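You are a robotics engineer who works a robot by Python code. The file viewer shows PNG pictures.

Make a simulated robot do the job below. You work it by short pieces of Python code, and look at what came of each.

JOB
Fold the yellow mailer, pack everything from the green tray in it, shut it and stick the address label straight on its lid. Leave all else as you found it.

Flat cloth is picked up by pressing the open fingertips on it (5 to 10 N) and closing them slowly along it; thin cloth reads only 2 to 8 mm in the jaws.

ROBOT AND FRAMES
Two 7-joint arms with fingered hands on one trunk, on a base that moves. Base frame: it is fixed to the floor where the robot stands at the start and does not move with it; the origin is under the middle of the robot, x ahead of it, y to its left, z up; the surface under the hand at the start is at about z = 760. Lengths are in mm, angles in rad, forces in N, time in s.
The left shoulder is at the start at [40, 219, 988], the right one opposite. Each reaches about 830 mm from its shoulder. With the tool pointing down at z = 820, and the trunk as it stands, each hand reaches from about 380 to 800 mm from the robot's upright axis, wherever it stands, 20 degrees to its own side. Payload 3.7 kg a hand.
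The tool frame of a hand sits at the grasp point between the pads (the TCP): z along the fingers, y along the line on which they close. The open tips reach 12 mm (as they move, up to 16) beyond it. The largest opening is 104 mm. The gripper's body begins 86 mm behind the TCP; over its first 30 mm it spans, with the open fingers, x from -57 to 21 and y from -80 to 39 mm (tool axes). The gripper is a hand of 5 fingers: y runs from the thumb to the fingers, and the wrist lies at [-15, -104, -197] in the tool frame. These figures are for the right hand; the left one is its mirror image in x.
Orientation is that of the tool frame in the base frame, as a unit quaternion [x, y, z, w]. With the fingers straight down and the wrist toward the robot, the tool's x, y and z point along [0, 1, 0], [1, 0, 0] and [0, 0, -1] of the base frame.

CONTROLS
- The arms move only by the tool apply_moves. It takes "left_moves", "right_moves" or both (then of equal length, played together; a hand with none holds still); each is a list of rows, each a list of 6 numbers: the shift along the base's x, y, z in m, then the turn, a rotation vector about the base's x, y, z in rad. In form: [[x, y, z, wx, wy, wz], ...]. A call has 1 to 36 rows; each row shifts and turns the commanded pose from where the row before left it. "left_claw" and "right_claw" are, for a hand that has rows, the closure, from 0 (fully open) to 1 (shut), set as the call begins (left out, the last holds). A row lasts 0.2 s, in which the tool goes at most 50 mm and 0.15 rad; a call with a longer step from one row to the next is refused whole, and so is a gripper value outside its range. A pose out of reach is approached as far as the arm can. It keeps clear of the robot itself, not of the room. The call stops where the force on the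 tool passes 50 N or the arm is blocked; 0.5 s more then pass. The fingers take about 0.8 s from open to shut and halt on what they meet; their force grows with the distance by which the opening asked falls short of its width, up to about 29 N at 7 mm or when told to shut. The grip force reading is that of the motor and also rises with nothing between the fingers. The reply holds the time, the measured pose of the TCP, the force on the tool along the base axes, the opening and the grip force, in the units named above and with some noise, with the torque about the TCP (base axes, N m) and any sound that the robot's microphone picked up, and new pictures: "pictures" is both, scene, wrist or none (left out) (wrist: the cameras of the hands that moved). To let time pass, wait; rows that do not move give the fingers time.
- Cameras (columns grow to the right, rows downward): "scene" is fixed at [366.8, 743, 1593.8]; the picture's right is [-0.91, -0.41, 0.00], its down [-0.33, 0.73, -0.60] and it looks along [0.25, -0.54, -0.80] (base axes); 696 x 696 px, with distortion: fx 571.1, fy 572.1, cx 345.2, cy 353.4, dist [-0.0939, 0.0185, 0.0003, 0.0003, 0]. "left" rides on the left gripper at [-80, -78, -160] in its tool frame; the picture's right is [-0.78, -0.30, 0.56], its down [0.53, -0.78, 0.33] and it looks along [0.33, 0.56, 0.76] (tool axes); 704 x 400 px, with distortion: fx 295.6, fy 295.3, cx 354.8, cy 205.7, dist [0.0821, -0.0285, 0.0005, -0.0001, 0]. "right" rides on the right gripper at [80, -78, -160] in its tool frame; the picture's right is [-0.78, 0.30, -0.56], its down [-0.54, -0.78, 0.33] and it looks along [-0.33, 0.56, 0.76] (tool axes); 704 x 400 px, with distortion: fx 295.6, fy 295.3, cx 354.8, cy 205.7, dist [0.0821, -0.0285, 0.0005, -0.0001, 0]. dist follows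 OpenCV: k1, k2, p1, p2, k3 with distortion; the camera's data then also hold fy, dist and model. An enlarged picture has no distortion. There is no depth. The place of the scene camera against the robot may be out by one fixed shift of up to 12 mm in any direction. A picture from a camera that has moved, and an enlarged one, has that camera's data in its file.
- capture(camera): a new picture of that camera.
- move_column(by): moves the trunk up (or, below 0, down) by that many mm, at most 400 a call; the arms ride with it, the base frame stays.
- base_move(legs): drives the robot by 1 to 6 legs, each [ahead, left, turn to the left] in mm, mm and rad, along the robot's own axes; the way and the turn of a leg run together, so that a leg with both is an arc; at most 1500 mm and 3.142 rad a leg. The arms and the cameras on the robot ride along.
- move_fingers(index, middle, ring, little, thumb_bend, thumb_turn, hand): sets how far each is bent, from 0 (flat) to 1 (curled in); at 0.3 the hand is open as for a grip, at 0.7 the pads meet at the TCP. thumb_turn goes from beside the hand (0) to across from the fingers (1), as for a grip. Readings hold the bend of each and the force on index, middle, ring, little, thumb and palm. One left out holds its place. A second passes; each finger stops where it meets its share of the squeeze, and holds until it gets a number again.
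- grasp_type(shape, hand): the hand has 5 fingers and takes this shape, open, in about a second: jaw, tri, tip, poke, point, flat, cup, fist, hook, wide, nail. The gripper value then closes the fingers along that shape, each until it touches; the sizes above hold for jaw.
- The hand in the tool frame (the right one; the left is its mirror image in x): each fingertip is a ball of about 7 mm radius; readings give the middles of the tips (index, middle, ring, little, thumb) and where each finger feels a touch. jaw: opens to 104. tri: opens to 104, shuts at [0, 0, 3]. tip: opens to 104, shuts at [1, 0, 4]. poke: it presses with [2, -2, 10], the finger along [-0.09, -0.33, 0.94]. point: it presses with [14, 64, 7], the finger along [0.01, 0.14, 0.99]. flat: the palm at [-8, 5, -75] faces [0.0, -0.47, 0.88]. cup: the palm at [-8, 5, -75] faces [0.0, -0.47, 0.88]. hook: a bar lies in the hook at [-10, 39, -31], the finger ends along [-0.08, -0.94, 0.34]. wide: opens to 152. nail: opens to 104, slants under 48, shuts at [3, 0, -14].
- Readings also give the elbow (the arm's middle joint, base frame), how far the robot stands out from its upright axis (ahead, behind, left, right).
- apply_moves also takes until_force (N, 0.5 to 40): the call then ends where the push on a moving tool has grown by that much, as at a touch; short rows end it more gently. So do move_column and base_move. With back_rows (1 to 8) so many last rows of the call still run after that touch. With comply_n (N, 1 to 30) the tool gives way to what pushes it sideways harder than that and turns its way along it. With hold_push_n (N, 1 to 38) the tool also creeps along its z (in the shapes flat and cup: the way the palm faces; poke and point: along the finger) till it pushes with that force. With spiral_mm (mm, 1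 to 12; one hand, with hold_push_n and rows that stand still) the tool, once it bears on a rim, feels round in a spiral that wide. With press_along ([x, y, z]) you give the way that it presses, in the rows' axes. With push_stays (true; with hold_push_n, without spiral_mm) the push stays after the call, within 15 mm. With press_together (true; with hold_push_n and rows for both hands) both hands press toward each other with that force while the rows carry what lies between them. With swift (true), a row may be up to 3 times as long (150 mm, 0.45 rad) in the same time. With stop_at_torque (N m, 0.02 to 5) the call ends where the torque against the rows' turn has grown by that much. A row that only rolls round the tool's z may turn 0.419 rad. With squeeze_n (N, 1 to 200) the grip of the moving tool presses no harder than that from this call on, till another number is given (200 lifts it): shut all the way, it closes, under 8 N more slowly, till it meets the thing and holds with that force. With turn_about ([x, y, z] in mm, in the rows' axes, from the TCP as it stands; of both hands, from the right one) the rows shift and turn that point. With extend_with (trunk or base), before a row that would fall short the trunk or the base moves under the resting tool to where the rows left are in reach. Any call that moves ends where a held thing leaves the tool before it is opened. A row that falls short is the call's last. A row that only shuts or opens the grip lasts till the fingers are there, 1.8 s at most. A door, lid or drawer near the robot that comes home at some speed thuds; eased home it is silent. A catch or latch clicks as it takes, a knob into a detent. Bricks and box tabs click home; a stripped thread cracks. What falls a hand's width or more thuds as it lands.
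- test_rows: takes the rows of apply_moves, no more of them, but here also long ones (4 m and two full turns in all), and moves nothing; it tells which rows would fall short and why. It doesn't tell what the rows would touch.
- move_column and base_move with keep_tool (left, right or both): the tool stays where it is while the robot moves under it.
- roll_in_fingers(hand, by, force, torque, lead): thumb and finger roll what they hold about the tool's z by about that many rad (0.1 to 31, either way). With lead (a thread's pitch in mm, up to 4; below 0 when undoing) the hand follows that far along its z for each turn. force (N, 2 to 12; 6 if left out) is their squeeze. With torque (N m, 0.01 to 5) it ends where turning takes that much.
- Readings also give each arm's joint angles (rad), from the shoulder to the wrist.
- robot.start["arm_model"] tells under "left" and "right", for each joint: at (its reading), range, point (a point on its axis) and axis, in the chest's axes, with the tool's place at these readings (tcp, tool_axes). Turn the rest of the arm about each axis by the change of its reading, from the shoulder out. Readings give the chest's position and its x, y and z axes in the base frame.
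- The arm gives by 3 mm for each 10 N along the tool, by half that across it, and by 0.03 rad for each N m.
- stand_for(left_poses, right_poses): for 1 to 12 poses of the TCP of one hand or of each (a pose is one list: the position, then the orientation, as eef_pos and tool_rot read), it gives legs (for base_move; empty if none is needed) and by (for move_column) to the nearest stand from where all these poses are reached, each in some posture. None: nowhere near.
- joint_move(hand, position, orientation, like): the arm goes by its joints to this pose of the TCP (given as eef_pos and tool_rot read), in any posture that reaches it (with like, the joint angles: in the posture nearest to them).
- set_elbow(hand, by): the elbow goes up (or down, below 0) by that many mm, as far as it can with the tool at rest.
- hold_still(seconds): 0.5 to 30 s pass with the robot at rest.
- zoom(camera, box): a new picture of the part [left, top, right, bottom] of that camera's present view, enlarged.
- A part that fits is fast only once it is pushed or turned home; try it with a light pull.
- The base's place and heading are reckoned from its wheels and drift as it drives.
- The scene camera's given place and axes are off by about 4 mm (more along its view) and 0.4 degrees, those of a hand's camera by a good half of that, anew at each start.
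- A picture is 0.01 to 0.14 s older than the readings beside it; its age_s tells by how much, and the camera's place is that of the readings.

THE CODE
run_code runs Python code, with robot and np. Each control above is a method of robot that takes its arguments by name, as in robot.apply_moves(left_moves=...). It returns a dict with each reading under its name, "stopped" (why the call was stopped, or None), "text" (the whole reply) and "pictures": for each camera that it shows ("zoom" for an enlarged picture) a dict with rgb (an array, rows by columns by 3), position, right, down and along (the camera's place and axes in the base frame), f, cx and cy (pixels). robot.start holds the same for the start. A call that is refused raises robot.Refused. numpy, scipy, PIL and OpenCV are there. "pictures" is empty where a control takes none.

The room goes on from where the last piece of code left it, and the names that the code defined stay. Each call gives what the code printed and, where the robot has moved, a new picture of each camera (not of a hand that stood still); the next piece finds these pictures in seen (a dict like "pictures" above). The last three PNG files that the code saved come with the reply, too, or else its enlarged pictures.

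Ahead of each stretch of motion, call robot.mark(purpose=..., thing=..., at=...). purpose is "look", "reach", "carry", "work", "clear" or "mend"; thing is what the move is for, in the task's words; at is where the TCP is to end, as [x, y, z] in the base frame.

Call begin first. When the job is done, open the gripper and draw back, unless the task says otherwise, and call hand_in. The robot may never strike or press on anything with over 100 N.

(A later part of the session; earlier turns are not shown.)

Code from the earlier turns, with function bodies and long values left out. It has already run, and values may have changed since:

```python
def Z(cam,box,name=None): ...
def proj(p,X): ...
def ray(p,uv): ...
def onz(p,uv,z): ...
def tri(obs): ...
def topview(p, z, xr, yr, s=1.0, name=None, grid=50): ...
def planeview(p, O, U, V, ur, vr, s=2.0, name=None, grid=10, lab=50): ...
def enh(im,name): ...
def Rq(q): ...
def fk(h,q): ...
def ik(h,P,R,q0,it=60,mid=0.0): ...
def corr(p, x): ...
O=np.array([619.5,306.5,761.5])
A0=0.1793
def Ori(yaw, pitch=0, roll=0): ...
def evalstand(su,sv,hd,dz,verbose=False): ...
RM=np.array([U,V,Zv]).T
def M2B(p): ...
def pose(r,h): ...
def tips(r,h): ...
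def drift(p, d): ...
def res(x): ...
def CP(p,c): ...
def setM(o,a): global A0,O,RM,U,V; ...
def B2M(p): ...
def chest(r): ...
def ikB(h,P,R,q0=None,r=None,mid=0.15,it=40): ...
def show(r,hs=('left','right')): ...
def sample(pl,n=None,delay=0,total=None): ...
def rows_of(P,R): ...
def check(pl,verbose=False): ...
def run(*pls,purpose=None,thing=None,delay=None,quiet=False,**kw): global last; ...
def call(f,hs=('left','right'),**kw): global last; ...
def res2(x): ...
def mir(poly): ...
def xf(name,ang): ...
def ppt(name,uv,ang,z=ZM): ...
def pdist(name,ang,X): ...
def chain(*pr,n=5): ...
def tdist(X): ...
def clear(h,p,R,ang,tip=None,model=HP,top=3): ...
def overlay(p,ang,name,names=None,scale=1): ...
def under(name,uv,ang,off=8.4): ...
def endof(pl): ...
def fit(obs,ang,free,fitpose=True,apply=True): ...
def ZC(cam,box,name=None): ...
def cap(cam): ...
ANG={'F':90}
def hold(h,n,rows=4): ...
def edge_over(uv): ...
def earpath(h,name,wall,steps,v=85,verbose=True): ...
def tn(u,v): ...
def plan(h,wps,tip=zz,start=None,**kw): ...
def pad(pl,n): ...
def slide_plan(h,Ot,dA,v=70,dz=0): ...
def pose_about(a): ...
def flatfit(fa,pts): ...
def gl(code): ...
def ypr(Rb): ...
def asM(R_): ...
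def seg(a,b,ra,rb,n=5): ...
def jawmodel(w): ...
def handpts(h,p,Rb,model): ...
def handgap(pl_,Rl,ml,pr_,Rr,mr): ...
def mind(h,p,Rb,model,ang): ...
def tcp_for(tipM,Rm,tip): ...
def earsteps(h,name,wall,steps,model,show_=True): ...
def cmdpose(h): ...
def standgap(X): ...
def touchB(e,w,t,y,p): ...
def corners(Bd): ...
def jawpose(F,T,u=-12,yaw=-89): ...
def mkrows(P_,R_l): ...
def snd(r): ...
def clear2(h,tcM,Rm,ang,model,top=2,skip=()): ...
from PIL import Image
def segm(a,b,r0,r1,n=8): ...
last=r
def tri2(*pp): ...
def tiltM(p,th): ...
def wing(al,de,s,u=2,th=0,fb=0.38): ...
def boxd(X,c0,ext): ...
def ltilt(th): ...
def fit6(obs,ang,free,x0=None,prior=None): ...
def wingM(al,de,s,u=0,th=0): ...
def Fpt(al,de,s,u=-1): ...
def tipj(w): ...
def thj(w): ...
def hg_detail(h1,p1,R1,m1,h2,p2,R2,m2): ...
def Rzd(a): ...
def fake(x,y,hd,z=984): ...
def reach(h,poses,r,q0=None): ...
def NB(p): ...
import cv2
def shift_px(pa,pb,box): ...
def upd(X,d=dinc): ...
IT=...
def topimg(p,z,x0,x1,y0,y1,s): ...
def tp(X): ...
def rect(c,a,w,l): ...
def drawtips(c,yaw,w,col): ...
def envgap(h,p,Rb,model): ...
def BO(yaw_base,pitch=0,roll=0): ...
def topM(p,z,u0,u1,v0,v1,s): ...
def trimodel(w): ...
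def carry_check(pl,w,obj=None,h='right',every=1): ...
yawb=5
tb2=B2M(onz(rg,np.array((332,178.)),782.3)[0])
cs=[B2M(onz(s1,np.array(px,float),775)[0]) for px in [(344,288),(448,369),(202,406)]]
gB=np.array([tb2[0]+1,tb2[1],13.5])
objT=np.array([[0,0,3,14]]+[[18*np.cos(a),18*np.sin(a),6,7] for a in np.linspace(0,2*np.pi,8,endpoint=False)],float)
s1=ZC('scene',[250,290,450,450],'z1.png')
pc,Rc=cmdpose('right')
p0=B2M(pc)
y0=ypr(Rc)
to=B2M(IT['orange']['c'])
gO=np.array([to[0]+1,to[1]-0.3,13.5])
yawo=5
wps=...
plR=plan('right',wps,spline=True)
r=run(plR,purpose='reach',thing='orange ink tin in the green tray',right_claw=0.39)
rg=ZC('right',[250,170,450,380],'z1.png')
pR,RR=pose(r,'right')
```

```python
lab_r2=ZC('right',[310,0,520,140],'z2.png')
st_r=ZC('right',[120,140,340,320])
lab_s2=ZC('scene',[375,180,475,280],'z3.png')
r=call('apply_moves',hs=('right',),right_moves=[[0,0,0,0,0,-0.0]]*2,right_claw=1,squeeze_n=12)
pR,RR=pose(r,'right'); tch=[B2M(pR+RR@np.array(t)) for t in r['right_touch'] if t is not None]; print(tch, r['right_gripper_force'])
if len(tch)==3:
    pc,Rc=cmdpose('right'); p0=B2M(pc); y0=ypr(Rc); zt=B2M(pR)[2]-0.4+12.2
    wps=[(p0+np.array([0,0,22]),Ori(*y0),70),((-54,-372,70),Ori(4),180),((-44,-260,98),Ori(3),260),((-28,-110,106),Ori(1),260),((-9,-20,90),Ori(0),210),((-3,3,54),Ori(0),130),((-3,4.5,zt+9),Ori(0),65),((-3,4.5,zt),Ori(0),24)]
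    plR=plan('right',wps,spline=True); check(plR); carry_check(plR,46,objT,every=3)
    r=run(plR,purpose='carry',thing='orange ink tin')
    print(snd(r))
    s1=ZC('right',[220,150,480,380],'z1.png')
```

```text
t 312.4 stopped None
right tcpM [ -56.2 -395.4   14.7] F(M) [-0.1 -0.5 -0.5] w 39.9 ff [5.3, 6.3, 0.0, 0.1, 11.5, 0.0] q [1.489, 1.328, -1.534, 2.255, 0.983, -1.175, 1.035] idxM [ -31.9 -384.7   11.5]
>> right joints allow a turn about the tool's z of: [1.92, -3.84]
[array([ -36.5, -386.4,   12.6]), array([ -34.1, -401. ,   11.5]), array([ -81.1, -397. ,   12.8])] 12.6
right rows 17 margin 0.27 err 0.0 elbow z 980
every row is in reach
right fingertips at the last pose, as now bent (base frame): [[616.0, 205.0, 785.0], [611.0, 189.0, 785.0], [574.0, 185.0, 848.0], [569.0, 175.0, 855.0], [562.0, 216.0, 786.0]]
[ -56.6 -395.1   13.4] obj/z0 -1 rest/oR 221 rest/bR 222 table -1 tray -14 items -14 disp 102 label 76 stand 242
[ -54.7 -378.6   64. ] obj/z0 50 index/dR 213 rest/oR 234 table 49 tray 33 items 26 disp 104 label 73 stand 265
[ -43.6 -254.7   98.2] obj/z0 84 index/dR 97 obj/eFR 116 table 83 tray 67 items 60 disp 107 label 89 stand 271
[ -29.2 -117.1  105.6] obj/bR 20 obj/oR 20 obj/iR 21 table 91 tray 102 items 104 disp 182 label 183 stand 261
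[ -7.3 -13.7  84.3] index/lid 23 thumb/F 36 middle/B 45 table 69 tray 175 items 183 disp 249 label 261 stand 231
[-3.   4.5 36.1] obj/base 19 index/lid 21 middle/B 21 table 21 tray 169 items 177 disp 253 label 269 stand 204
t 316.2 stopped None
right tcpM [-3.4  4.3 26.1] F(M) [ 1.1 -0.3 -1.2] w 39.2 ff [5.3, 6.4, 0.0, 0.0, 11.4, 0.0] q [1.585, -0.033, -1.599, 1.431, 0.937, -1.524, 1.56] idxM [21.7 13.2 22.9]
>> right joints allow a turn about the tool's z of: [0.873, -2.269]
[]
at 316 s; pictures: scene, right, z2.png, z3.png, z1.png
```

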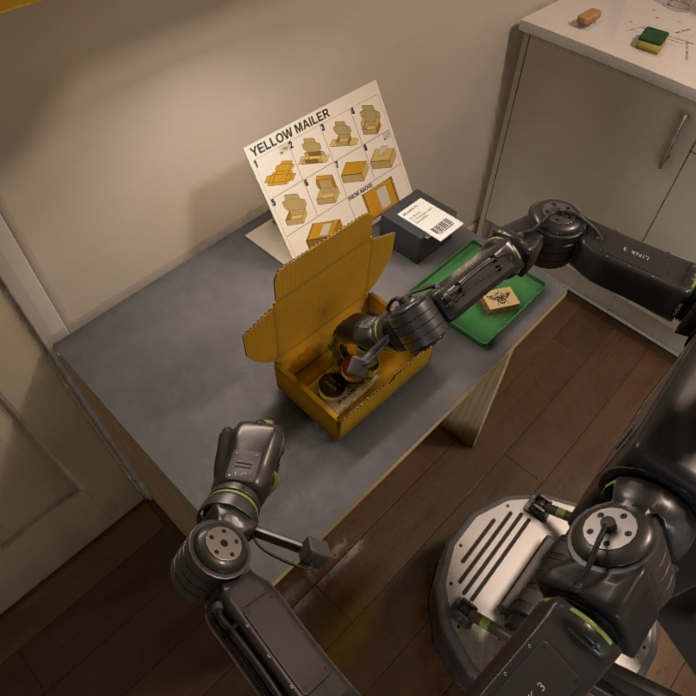

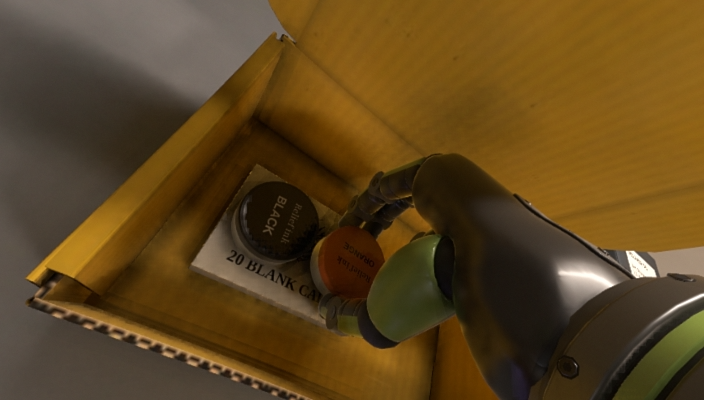

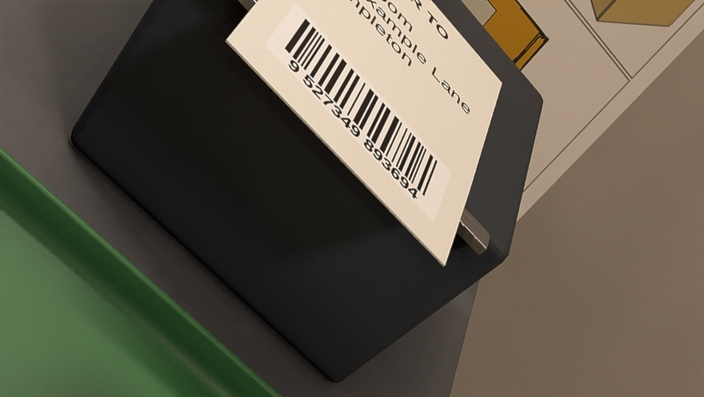

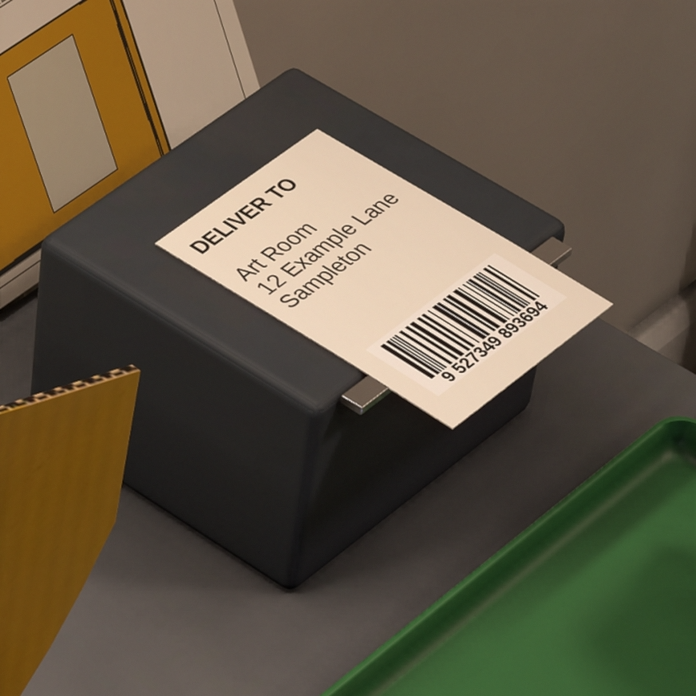

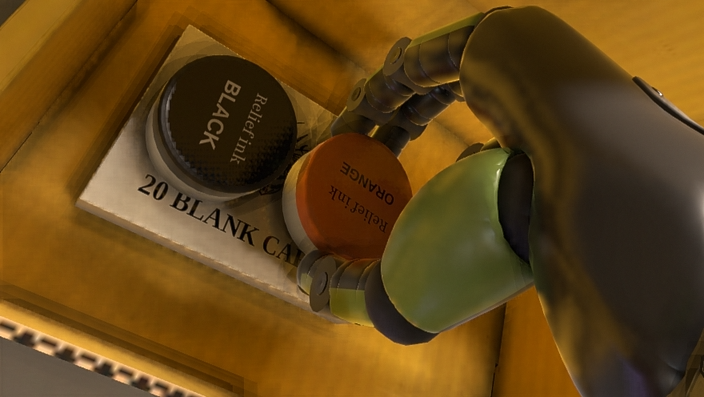

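```python
im=np.ascontiguousarray(st_r['rgb'].copy()); v=IT['stamp']
q=np.array(proj(st_r,np.array(rect(v['c'],v['a'],v['w'],v['l'])))).reshape(-1,2)
cv2.polylines(im,[q.round().astype(np.int32)],True,(255,0,0),1); Image.fromarray(im).save('z1.png')
pc,Rc=cmdpose('right'); p0=B2M(pc); y0=ypr(Rc)
yaws=v['a']-90-np.degrees(A0); Rs_=Ori(yaws); print(yaws)
gS=B2M(v['c']); gS[2]=14.0; gS=gS+Rs_@np.array([8,1,0.])
wps=[(p0+np.array([0,0,3]),Ori(*y0),8),(p0+np.array([0,-2,36]),Ori(0),150),((-12,-25,92),Ori(-3),200),((-34,-120,106),Ori(-11),260),((-62,-230,92),Ori(-22),240),(gS+np.array([3,12,52]),Ori(yaws),180),(gS+np.array([0,0,26]),Ori(yaws),110),(gS+np.array([0,0,10]),Ori(yaws),60),(gS,Ori(yaws),32)]
plR=plan('right',wps,spline=True); check(plR); carry_check(plR,60,every=2)
for nm,t in [('thumb',(0,-39,3)),('index',(9,38,3)),('middle',(-9,38,3))]: print(nm,gS+Rs_@np.array(t,float))
```

```text
-29.332431419281427
right rows 16 margin 0.22 err 0.0 elbow z 995
every row is in reach
right fingertips at the last pose, as now bent (base frame): [[427.0, -77.0, 773.0], [415.0, -89.0, 773.0], [383.0, -75.0, 842.0], [373.0, -81.0, 848.0], [386.0, -40.0, 774.0]]
[-3.1  4.7 26.4] middle/base 16 middle/B 17 middle/z0 18 table 18 tray 166 items 174 disp 252 label 267 stand 193
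[-3.1  4.7 30.7] middle/B 17 middle/lid 17 middle/base 20 table 22 tray 167 items 175 disp 252 label 268 stand 195
[-6.  -6.4 77.5] index/lid 18 thumb/F 28 index/B 36 table 69 tray 179 items 185 disp 254 label 266 stand 220
[-26.2 -84.6 107. ] middle/bR 28 middle/iR 28 middle/oR 30 table 98 tray 127 items 131 disp 201 label 210 stand 253
[ -48.7 -175.4   99.8] thumb/oR 50 thumb/bR 50 thumb/F 52 table 91 tray 75 items 70 disp 138 label 135 stand 270
[ -66.6 -255.1   88.1] middle/z0 80 thumb/oR 120 thumb/bR 120 table 79 tray 63 items 56 disp 120 label 98 stand 281
[ -75.8 -305.8   59.2] middle/z0 51 rest/oR 155 rest/bR 156 table 50 tray 34 items 27 disp 122 label 91 stand 277
[ -77.7 -312.9   28.7] middle/z0 20 rest/oR 133 rest/bR 134 table 20 tray 4 items -2 disp 122 label 92 stand 264
[ -77.6 -312.8   14. ] middle/z0 6 rest/oR 122 rest/bR 123 table 5 tray -7 items -7 disp 122 label 94 stand 257
thumb [-111.6 -293.7   11. ]
index [ -40.1 -323.5   11. ]
middle [ -48.9 -339.2   11. ]
at 316 s; pictures: scene, z1.png
```

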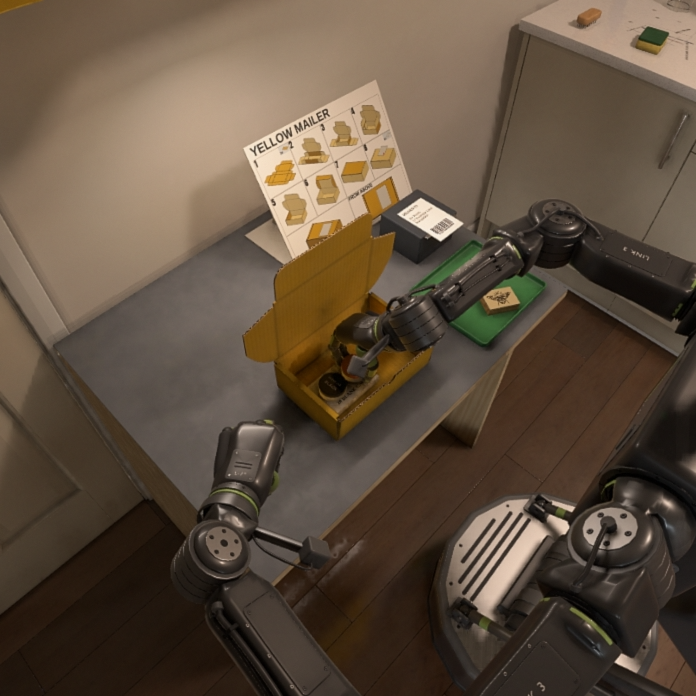

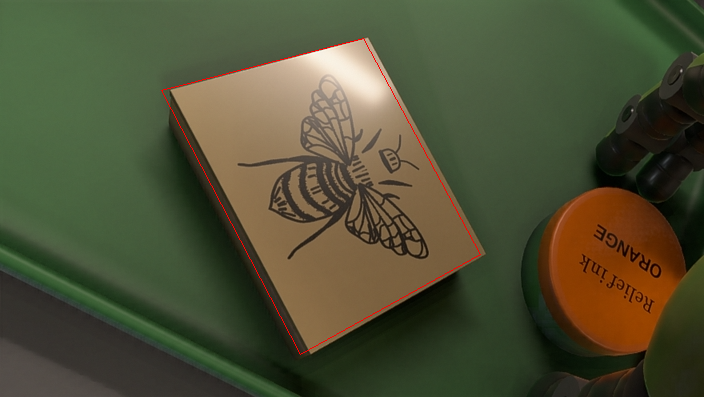

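```python
gS=gS+Rs_@np.array([0,1.0,0])
wps=[(p0+np.array([0,0,3]),Ori(*y0),8),(p0+np.array([0,-2,36]),Ori(0),150),((-12,-25,92),Ori(-3),200),((-34,-120,106),Ori(-11),260),((-62,-230,92),Ori(-22),240),(gS+np.array([3,12,52]),Ori(yaws),180),(gS+np.array([0,0,26]),Ori(yaws),110),(gS+np.array([0,0,10]),Ori(yaws),60),(gS,Ori(yaws),32)]
plR=plan('right',wps,spline=True)
r=run(plR,purpose='reach',thing='stamp block in the green tray',right_claw=0.41)
if not r['stopped'] and np.linalg.norm(r['right_ft_force'])<3 and max(r['right_finger forces'])<1:
    r=call('apply_moves',hs=('right',),right_moves=[[0,0,0,0,0,0]]*2,right_claw=1,squeeze_n=12)
pR,RR=pose(r,'right'); tch=[B2M(pR+RR@np.array(t)) for t in r['right_touch'] if t is not None]; print(tch, r['right_gripper_force'])
rg=ZC('right',[220,150,480,380],'z1.png')
s1=ZC('scene',[250,290,450,450],'z2.png')
```

```text
t 320.0 stopped None
right tcpM [ -77.6 -314.1   14.8] F(M) [0.4 0.7 0.3] w 62.0 ff [0.0, 0.1, 0.1, 0.1, 0.0, 0.1] q [1.751, 0.817, -1.826, 2.285, 1.012, -1.707, 2.056] idxM [ -41.1 -325.1   11.6]
>> right joints allow a turn about the tool's z of: [1.047, -4.712]
t 321.5 stopped None
right tcpM [ -77.7 -314.1   15. ] F(M) [ 0.  -0.6  0. ] w 41.0 ff [5.0, 5.5, 0.1, 0.1, 10.4, 0.0] q [1.751, 0.819, -1.826, 2.285, 1.012, -1.707, 2.056] idxM [ -49.6 -320.4   10.7]
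>> right joints allow a turn about the tool's z of: [1.047, -4.712]
[array([ -55. , -318.3,   10.9]), array([ -62.8, -333.2,   12.1]), array([ -98.2, -301.8,   11.7])] 11.6
at 322 s; pictures: scene, right, z1.png, z2.png
```

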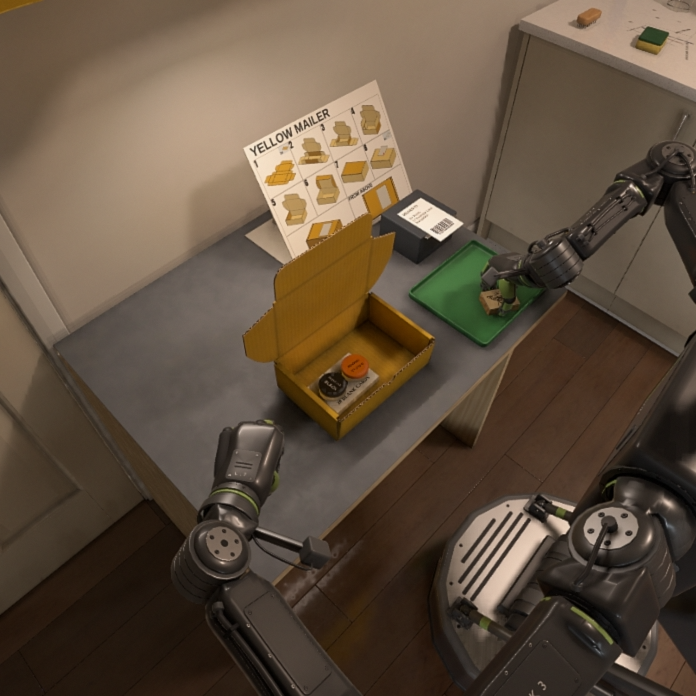

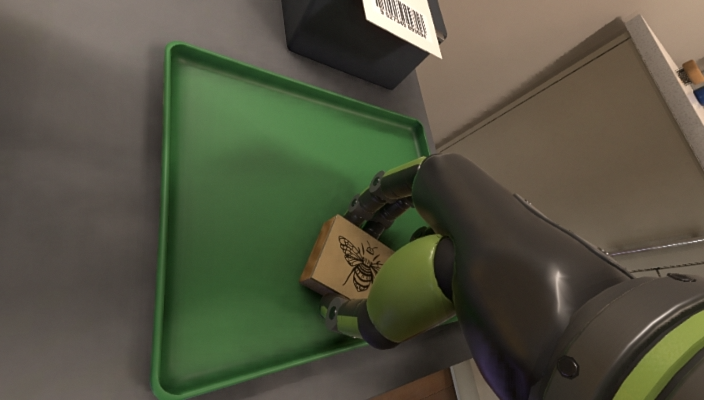

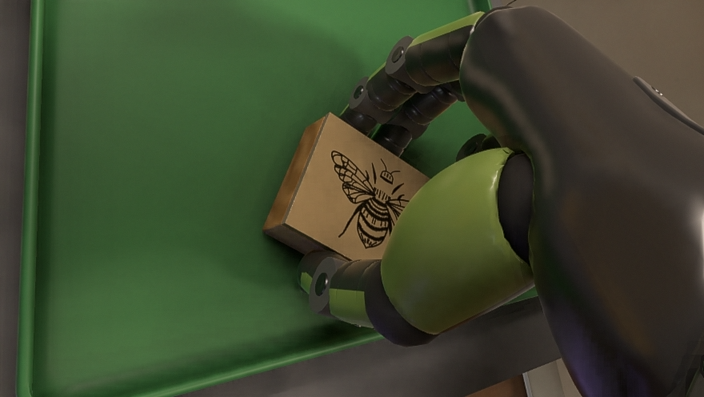

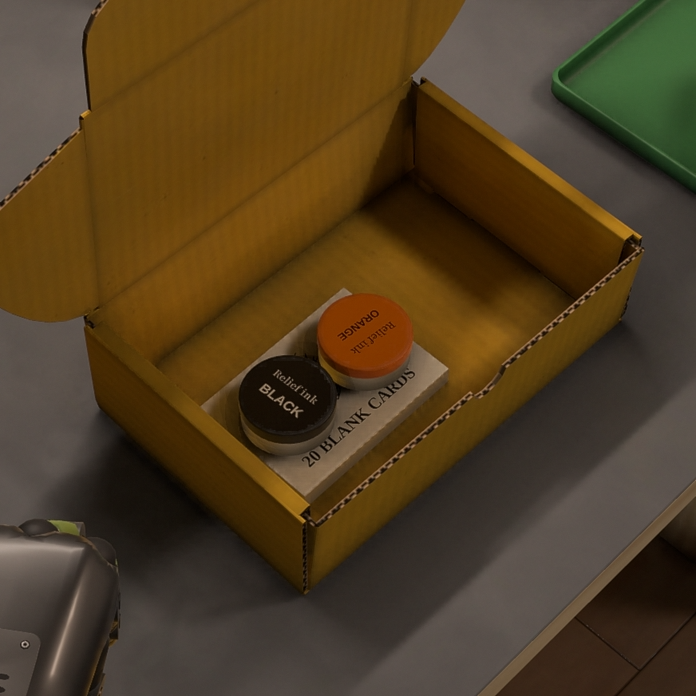

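```python
pR,RR=pose(last,'right')
for px in [(331,113),(284,222)]: print('corner in tool',RR.T@(onz(rg,np.array(px,float),782.5)[0]-pR))
pc,Rc=cmdpose('right'); p0=B2M(pc); y0=ypr(Rc); zt=B2M(pR)[2]-0.4-0.3
objS=np.array([[x,y,z,5] for x in (-19,8,35) for y in (-18,18) for z in (0,9.5)],float)
wps=[(p0+np.array([0,0,22]),Ori(*y0),70),((-70,-295,72),Ori(-24),170),((-46,-205,104),Ori(-13),230),((-22,-110,107),Ori(-4),220),((-8,-58,88),Ori(0),160),((-3,-49,50),Ori(0),120),((-3,-49,zt+10),Ori(0),75),((-3,-49,zt),Ori(0),25)]
plR=plan('right',wps,spline=True); check(plR); carry_check(plR,46,objS,every=1)
```

```text
corner in tool [24.6 23.4 -5. ]
corner in tool [ 25.3 -21.9  -5.2]
right rows 16 margin 0.24 err 0.0 elbow z 1022
every row is in reach
right fingertips at the last pose, as now bent (base frame): [[598.0, 153.0, 773.0], [592.0, 137.0, 773.0], [554.0, 134.0, 835.0], [549.0, 125.0, 841.0], [543.0, 166.0, 774.0]]
[ -77.1 -313.7   14.5] obj/z0 2 rest/oR 120 rest/bR 121 table 2 tray -7 items -7 disp 125 label 97 stand 262
[ -77.4 -314.3   26.7] obj/z0 14 rest/oR 130 rest/bR 131 table 14 tray -1 items -5 disp 125 label 95 stand 268
[ -76.8 -312.9   40.5] obj/z0 28 rest/oR 142 rest/bR 142 table 28 tray 12 items 5 disp 125 label 94 stand 274
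[ -72.5 -302.    63.8] obj/z0 52 obj/oR 156 obj/bR 156 table 51 tray 35 items 28 disp 122 label 91 stand 281
[ -64.1 -275.8   86.2] obj/z0 74 obj/oR 131 obj/bR 131 table 74 tray 58 items 51 disp 119 label 93 stand 284
[ -53.5 -235.5   99.6] obj/z0 88 obj/oR 93 obj/bR 93 table 87 tray 71 items 64 disp 121 label 104 stand 280
[ -43.2 -193.8  105.2] obj/bR 57 obj/oR 57 obj/eFR 59 table 93 tray 77 items 70 disp 131 label 125 stand 274
[ -32.9 -153.2  108.1] obj/bR 29 obj/oR 29 obj/eFR 32 table 96 tray 81 items 76 disp 152 label 148 stand 266
[ -23.3 -115.2  107.4] obj/oR 25 obj/bR 25 obj/iR 26 table 95 tray 93 items 93 disp 171 label 174 stand 257
[-15.9 -85.6 103.6] obj/oR 21 obj/bR 21 obj/iR 22 table 91 tray 108 items 112 disp 190 label 198 stand 248
[ -8.8 -60.2  90.7] obj/bR 13 obj/iR 13 obj/oR 18 table 78 tray 120 items 126 disp 207 label 219 stand 236
[ -4.7 -51.   70.3] obj/iR 16 obj/bR 16 index/lid 21 table 58 tray 119 items 127 disp 211 label 222 stand 222
[ -3.  -49.   49.7] obj/iR 18 index/lid 20 curl/bR 23 table 37 tray 115 items 124 disp 207 label 220 stand 211
[ -2.9 -48.9  35.4] curl/iR 13 curl/bR 13 curl/oR 19 table 23 tray 112 items 123 disp 204 label 217 stand 204
[ -3.  -49.   23.8] curl/iR 9 curl/bR 9 obj/base 9 table 11 tray 112 items 123 disp 202 label 215 stand 198
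[ -3.  -49.   19.1] obj/base 5 obj/z0 7 curl/iR 9 table 7 tray 112 items 121 disp 201 label 214 stand 196
[ -3.  -49.   14.3] obj/base -0 obj/z0 2 curl/iR 8 table 2 tray 111 items 119 disp 200 label 214 stand 193
at 322 s; pictures: scene
```

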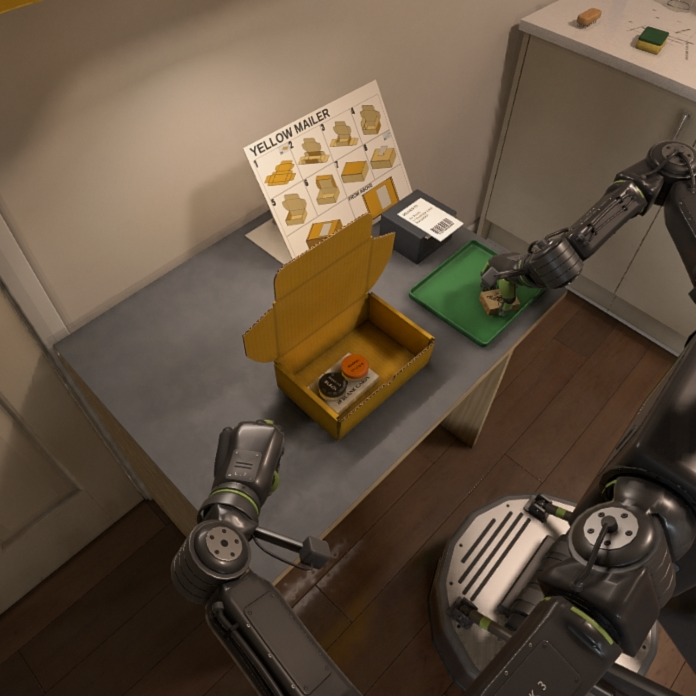

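```python
wps=[(p0+np.array([0,0,22]),Ori(*y0),70),((-70,-295,72),Ori(-24),170),((-46,-205,104),Ori(-13),230),((-22,-110,110),Ori(-4),220),((-8,-57,93),Ori(0),150),((-3,-50.3,52),Ori(0),115),((-3,-50.3,zt+10),Ori(0),75),((-3,-50.3,zt),Ori(0),25)]
plR=plan('right',wps,spline=True)
r=run(plR,purpose='carry',thing='stamp block')
print(snd(r))
rg=ZC('right',[100,60,480,380],'z1.png')
s3=ZC('scene',[405,225,555,365],'z2.png')
card=ZC('scene',[240,70,430,280],'z3.png')
```

```text
t 325.1 stopped None
right tcpM [ -2.2 -50.   13.5] F(M) [ 0.3  0.1 -0.5] w 39.7 ff [5.2, 5.8, 0.0, 0.1, 11.2, 0.1] q [1.696, 0.122, -1.766, 1.614, 1.031, -1.4, 1.665] idxM [ 23.8 -42.   10.2]
>> right joints allow a turn about the tool's z of: [1.396, -2.618]
[]
at 325 s; pictures: scene, right, z1.png, z2.png, z3.png
```

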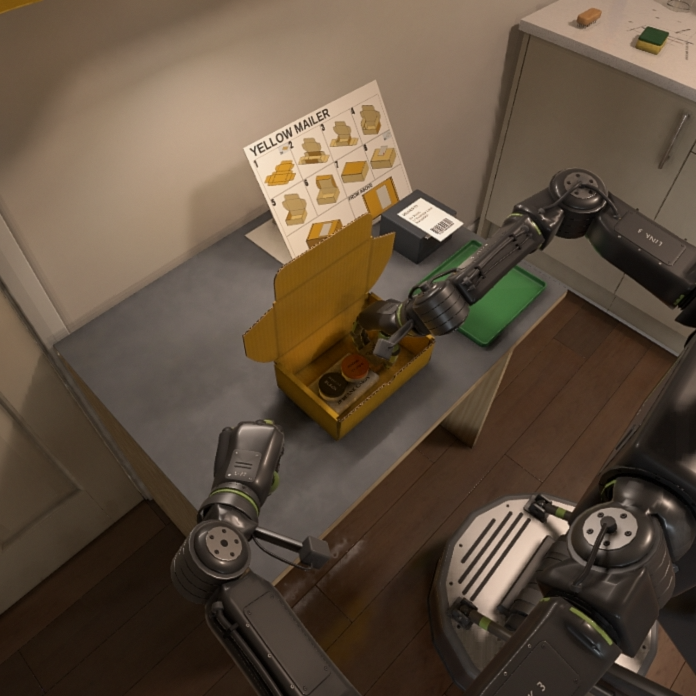

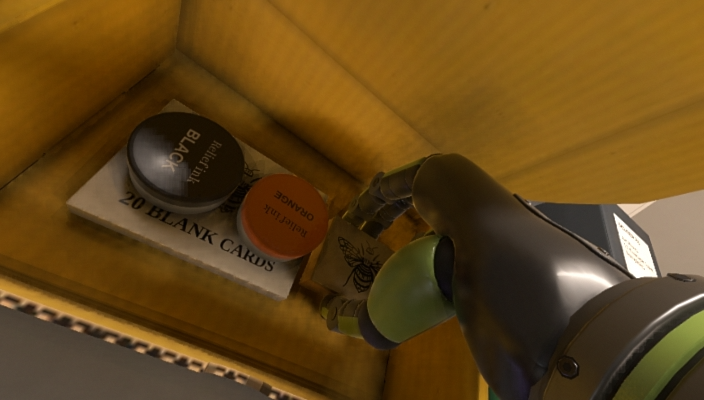

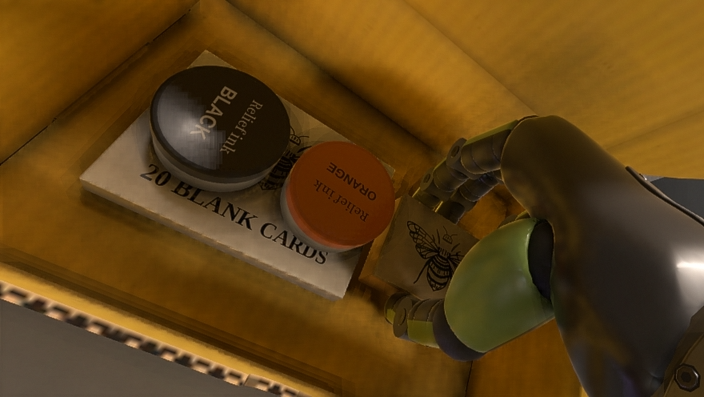

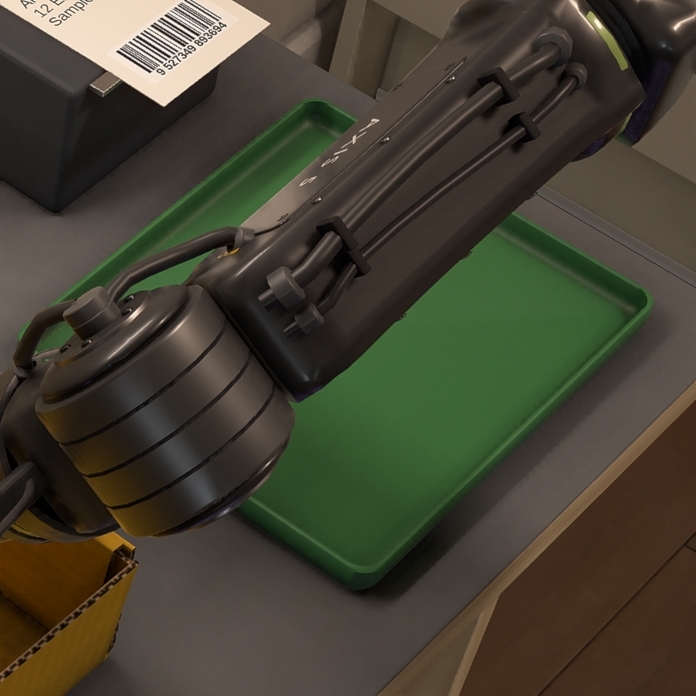

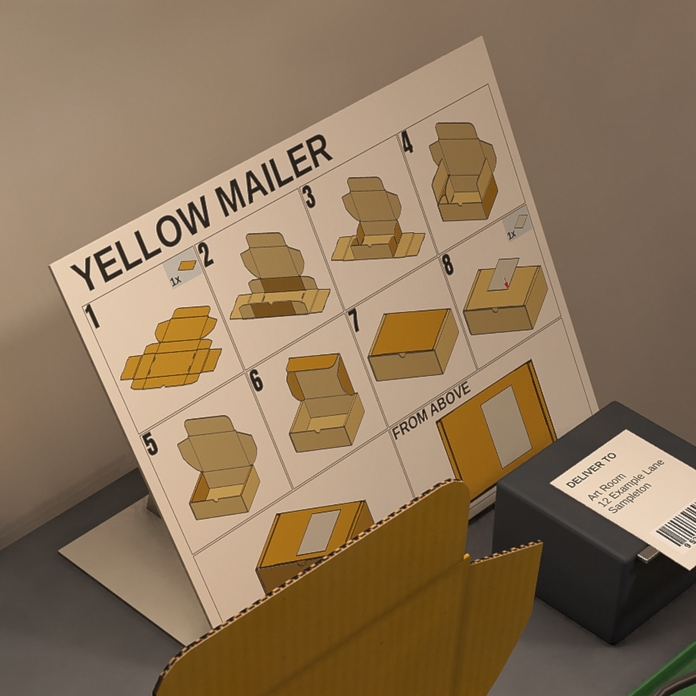

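```python
pc,Rc=cmdpose('right'); p0=B2M(pc); y0=ypr(Rc)
wps=[(p0+np.array([0,0,3]),Ori(*y0),8),(p0+np.array([0,0,42]),Ori(0),150),((-8,-36,130),Ori(7,5),230),((-2,5,255),Ori(22,15),200)]
plR=plan('right',wps,spline=True); check(plR); carry_check(plR,62,every=1)
print(under('tuck',(286.6+55,45),ANG), ppt('tuck',(286.6+55,45),ANG,-9.7), ppt('dL',(142.3+122,109),ANG,7))
```

```text
right rows 10 margin 0.52 err 0.0 elbow z 1021
every row is in reach
right fingertips at the last pose, as now bent (base frame): [[617.0, 214.0, 1021.0], [617.0, 197.0, 1020.0], [569.0, 180.0, 1079.0], [567.0, 168.0, 1083.0], [563.0, 205.0, 1007.0]]
[ -2.7 -50.5  14.3] middle/base 3 middle/z0 6 curl/bR 7 table 5 tray 110 items 118 disp 199 label 212 stand 186
[ -2.7 -50.5  15.9] middle/base 5 curl/iR 7 curl/bR 7 table 7 tray 111 items 118 disp 199 label 212 stand 187
[ -2.7 -50.5  17.8] middle/base 7 curl/iR 7 curl/bR 8 table 9 tray 111 items 119 disp 199 label 213 stand 188
[ -2.6 -50.6  31.7] curl/iR 9 curl/bR 9 curl/oR 16 table 23 tray 118 items 124 disp 201 label 214 stand 195
[ -2.8 -50.3  59.6] middle/lid 15 middle/B 24 thumb/F 26 table 51 tray 134 items 139 disp 209 label 221 stand 208
[ -5.5 -44.3  98.3] middle/lid 17 thumb/F 36 rest/dR 43 table 88 tray 162 items 168 disp 226 label 236 stand 230
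[ -8.4 -33.3 139.1] middle/lid 19 middle/tuck 32 rest/dR 54 table 127 tray 195 items 200 disp 252 label 262 stand 252
[ -8.2 -21.8 176.3] middle/tuck 19 middle/lid 19 curl/dR 69 table 162 tray 224 items 227 disp 280 label 290 stand 271
[ -5.9  -9.5 213.1] middle/tuck 17 middle/lid 28 curl/dR 90 table 197 tray 255 items 258 disp 310 label 320 stand 287
[ -3.3   0.5 242.1] middle/tuck 17 middle/lid 42 index/dL 96 table 224 tray 280 items 283 disp 335 label 345 stand 300
[ -2.   5. 255.] middle/tuck 19 middle/lid 52 index/dL 98 table 237 tray 292 items 294 disp 346 label 355 stand 305
[ 76.2  45.  266.1] [[ 76.2  45.  266.1]] [[ 63.1 109.1 188.2]]
at 325 s; pictures: scene
```

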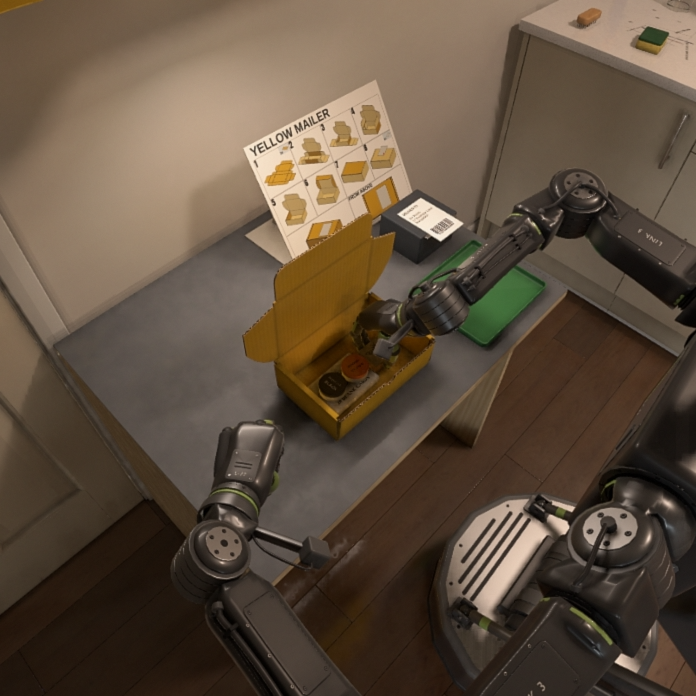

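```python
wps=[(p0+np.array([0,0,3]),Ori(*y0),8),(p0+np.array([0,0,42]),Ori(0),150),((-12,-36,130),Ori(7,5),230),((-6,5,262),Ori(22,15),200)]
plR=plan('right',wps,spline=True)
r=run(plR,purpose='reach',thing="tuck flap of the mailer's lid",right_claw=0.41)
if not r['stopped']:
    r=call('grasp_type',hs=('left','right'),shape='poke',hand='right')
s1=ZC('scene',[220,200,460,450],'z1.png')
lc=ZC('left',[250,0,560,300],'z2.png')
rc=ZC('right',[0,0,704,400],'z3.png')
```

```text
t 327.8 stopped None
right tcpM [ -4.6   4.3 262.4] F(M) [-0.2 -0.7 -0.5] w 61.7 ff [0.1, 0.0, 0.1, 0.0, 0.0, 0.0] q [2.042, 0.124, -1.48, 1.527, 1.204, -1.337, 1.183] idxM [ 27.3  26.1 268.8]
>> right joints allow a turn about the tool's z of: [1.222, -1.92]
t 329.4 stopped None
left tcpM [-84.9 239.4 142.2] F(M) [-0.1  0.3 -0.9] w 0.1 ff [0.0, 0.1, 0.0, 0.0, 0.0, 0.0] q [0.925, 1.534, -0.784, 1.684, 2.536, -1.004, -1.091] idxM [-85.7 237.2 138.9]
right tcpM [ -4.6   4.1 262.3] F(M) [ 1.2  0.  -0.7] w 0.1 ff [0.0, 0.0, 0.0, 0.1, 0.1, 0.1] q [2.042, 0.124, -1.482, 1.529, 1.204, -1.337, 1.185] idxM [ -0.4   7.6 259.5]
at 329 s; pictures: scene, right, z1.png, z2.png, z3.png
```

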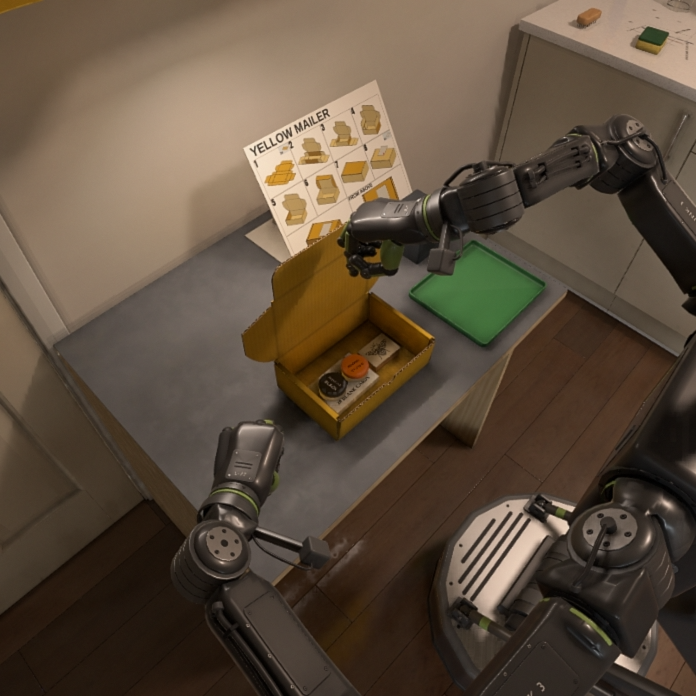

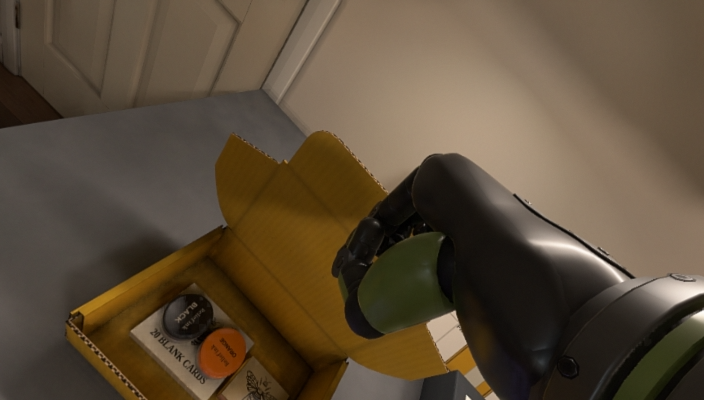

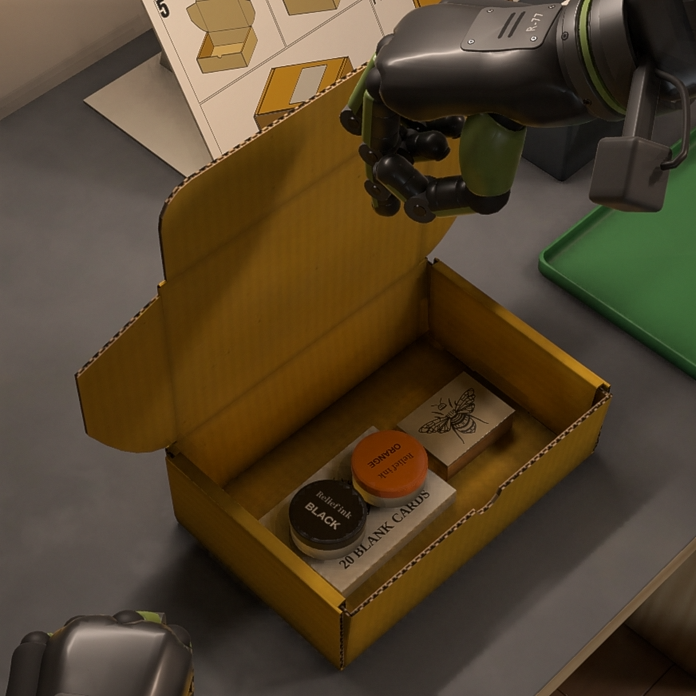

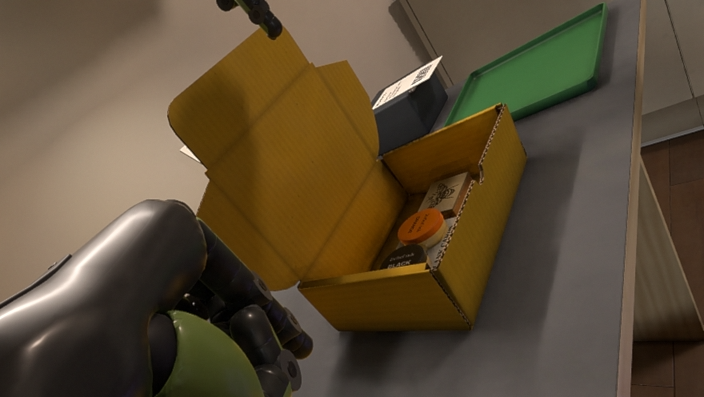

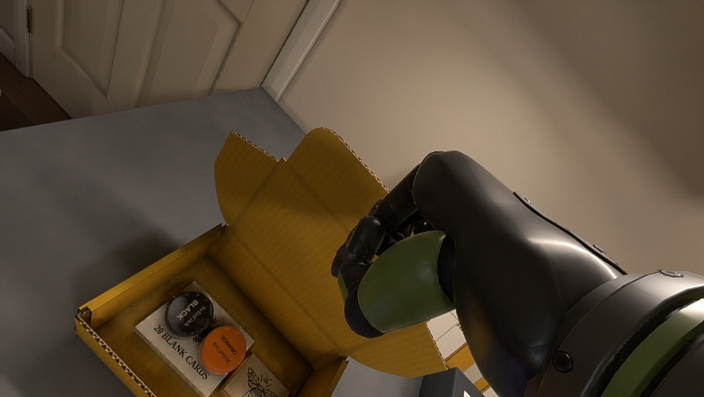

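```python
obs=[(s1,'oL',(-75.4,115.1),-2.6,(343,671)),(s1,'oL',(75.4,115.1),-2.6,(177,519)),(s1,'oL',(75.4,183.5),-2.6,(167,455)),
(s1,'F',(-142,112.4),-1.3,(348,615)),(s1,'F',(-142,-112.4),-1.3,(610,393)),(s1,'B',(142.3,-112.4),-1.3,(429,260)),
(s1,'lid',(286.6,105.1),-1.3,(161,284)),(s1,'dL',(260,163.4),-1.3,(77,376)),(s1,'dL',(206,163.4),-1.3,(86,432)),
(lc,'oL',(-75.4,115.1),-2.6,(470,330)),(lc,'oL',(75.4,115.1),-2.6,(337,331)),(lc,'oL',(75.4,183.5),-2.6,(298,284)),(lc,'F',(-142,-112.4),-1.3,(505,105)),
(lc,'lid',(286.6,-105.1),-1.3,(312,64)),(lc,'dR',(260,-163.4),-1.3,(347,60)),(lc,'lid',(286.6,105.1),-1.3,(207,172)),
(rc,'dL',(260,163.4),-1.3,(231,131)),(rc,'lid',(286.6,105.1),-1.3,(283,159)),(rc,'F',(-142,112.4),-1.3,(76,318)),(rc,'dR',(260,-163.4),-1.3,(449,371)),
]
r_=fit(obs,ANG,['F','B','lid','dL','dR'],True,True)
print(O,np.degrees(A0),{k:round(v,1) for k,v in ANG.items()})
overlay(rc,ANG,'z1.png'); overlay(lc,ANG,'z2.png')
```

```text
shift(M) [-0.2 -0.3  0. ] turn deg -0.03 {'F': 85.4, 'B': 86.5, 'lid': 4.6, 'dL': -1.0, 'dR': 1.4} res mm [-1.8 -0.2 -0.8 -0.2 -0.7  0.5  0.8 -0.3 -0.1  0.5 -1.  -1.1 -3.   1.3 -1.7 -0.   0.3  1.8  2.2 -2.9  0.4 -3.3  0.5  2.   0.4 -3.9 -0.6 -4.6 -1.1 -4.5 -2.
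 -1.5  0.3  0.1 -0.8 -0.8  1.5 -1.1 -0.8 -1.9]
[590.4 199.9 762.6] -21.29564072399915 {'F': 85.4, 'eFL': 90, 'B': 86.5, 'lid': 4.6, 'eBL': 90, 'dL': -1.0, 'oL': 90.3, 'bL': 85, 'iL': 95, 'eFR': 85.2, 'eBR': 85.6, 'oR': 90, 'bR': 85, 'iR': 95, 'dR': 1.4, 'tuck': 0}
at 329 s; pictures: z1.png, z2.png
```

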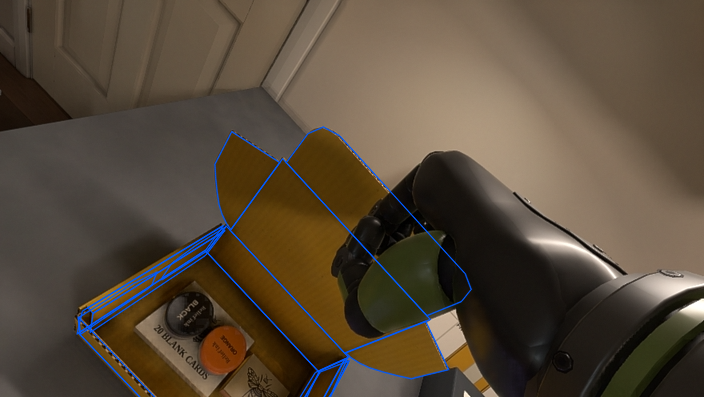

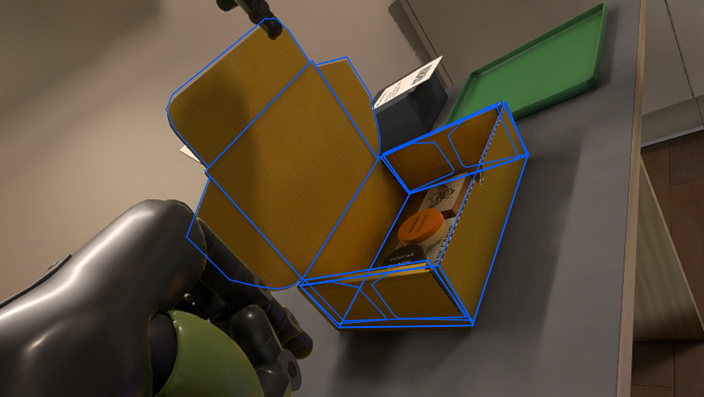

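```python
PK={'index':segm((-11,33,-75),(-3.1,1.3,2.6),9.5,7,14),
    'thumb':np.vstack([segm((-8,-32,-88),(-12,-42,-55),16,12,5),segm((-12,-42,-55),(-12,-22,-38),12,10,4),segm((-12,-22,-38),(-7,-3,-41),10,8,4)]),
    'curl':np.vstack([segm((10,35,-78),(10,21,-34),9,9,5),segm((10,21,-34),(9,-4,-46),9,7.5,4),segm((26,35,-78),(26,19,-38),9,9,5),segm((26,19,-38),(25,-7,-53),9,7.5,4),segm((43,25,-88),(41,14,-48),9,9,5),segm((41,14,-48),(38,-9,-60),9,7.5,4)]),
    'rest':jawmodel(20)['rest']}
TKR=np.array([3.1,1.3,2.6]); TKL=np.array([-3.0,0.8,2.8])
def fdir(h,Rm): return Rm@np.array([-0.09 if h=='right' else 0.09,-0.33,0.94])
def Aw(**k): return {**ANG,**k}
bs=ppt('dL',(142.3+122,110),ANG,7.5)[0]; print(bs)
for ypr_ in [(0,40,-45),(-30,45,-20),(-50,45,0),(-20,50,-35)]:
    Rm=Ori(*ypr_); tc=tcp_for(bs,Rm,TKL)
    print(ypr_,np.round(fdir('left',Rm),2).tolist(),[mind('left',M2B(tc),RM@Rm,{k:(v[:-3] if k=='index' else v) for k,v in PK.items()},Aw(tuck=t)) for t in (0,60,110)], 'wrist',M2B(tc+Rm@np.array([15,-104,-197])))
    for t,rr in [(0,55),(55,47),(108,40)]:
        RmR=Ori(25,17,0); tr=tcp_for(under('tuck',(286.6+rr,40),Aw(tuck=t)),RmR,TKR)
        print('    gap',t,hg_detail('left',M2B(tc),RM@Rm,PK,'right',M2B(tr),RM@RmR,PK)[0], mind('right',M2B(tr),RM@RmR,{k:(v[:-2] if k=='index' else v) for k,v in PK.items()},Aw(tuck=t)))
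```

```text
[ 67.3 110.1 188.4]
(0, 40, -45) [0.35, -0.6, -0.72] ['index/dL 6 index/lid 13 index/tuck 18', 'index/dL 6 index/lid 13 index/tuck 17', 'index/dL 6 thumb/tuck 12 index/lid 13'] wrist [525.3 422.2 998.8]
    gap 0 77.3 index/tuck 2 index/lid 60 index/dL 89
    gap 55 52.3 index/tuck 11 index/lid 48 index/dL 80
    gap 108 23.8 index/tuck 12 index/lid 32 index/dL 68
(-30, 45, -20) [0.26, -0.41, -0.87] ['index/dL 5 index/lid 9 index/tuck 13', 'index/dL 5 index/lid 9 index/tuck 11', 'index/dL 5 index/tuck 9 index/lid 9'] wrist [ 589.6  471.2 1007.9]
    gap 0 83.0 index/tuck 2 index/lid 60 index/dL 89
    gap 55 73.8 index/tuck 11 index/lid 48 index/dL 80
    gap 108 65.1 index/tuck 12 index/lid 32 index/dL 68
(-50, 45, 0) [0.35, -0.27, -0.9] ['index/dL 7 index/lid 8 index/tuck 12', 'index/dL 7 index/tuck 8 index/lid 8', 'index/tuck 6 index/dL 7 index/lid 8'] wrist [ 641.1  487.9 1018.2]
    gap 0 77.4 index/tuck 2 index/lid 60 index/dL 89
    gap 55 67.2 index/tuck 11 index/lid 48 index/dL 80
    gap 108 62.1 index/tuck 12 index/lid 32 index/dL 68
(-20, 50, -35) [0.33, -0.57, -0.75] ['index/dL 6 index/lid 12 index/tuck 17', 'index/dL 6 index/lid 12 index/tuck 16', 'index/dL 6 index/lid 12 index/tuck 12'] wrist [555.5 455.4 980.1]
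    gap 0 89.8 index/tuck 2 index/lid 60 index/dL 89
    gap 55 78.1 index/tuck 11 index/lid 48 index/dL 80
    gap 108 62.2 index/tuck 12 index/lid 32 index/dL 68
at 329 s; pictures: none, as the robot has not moved
```

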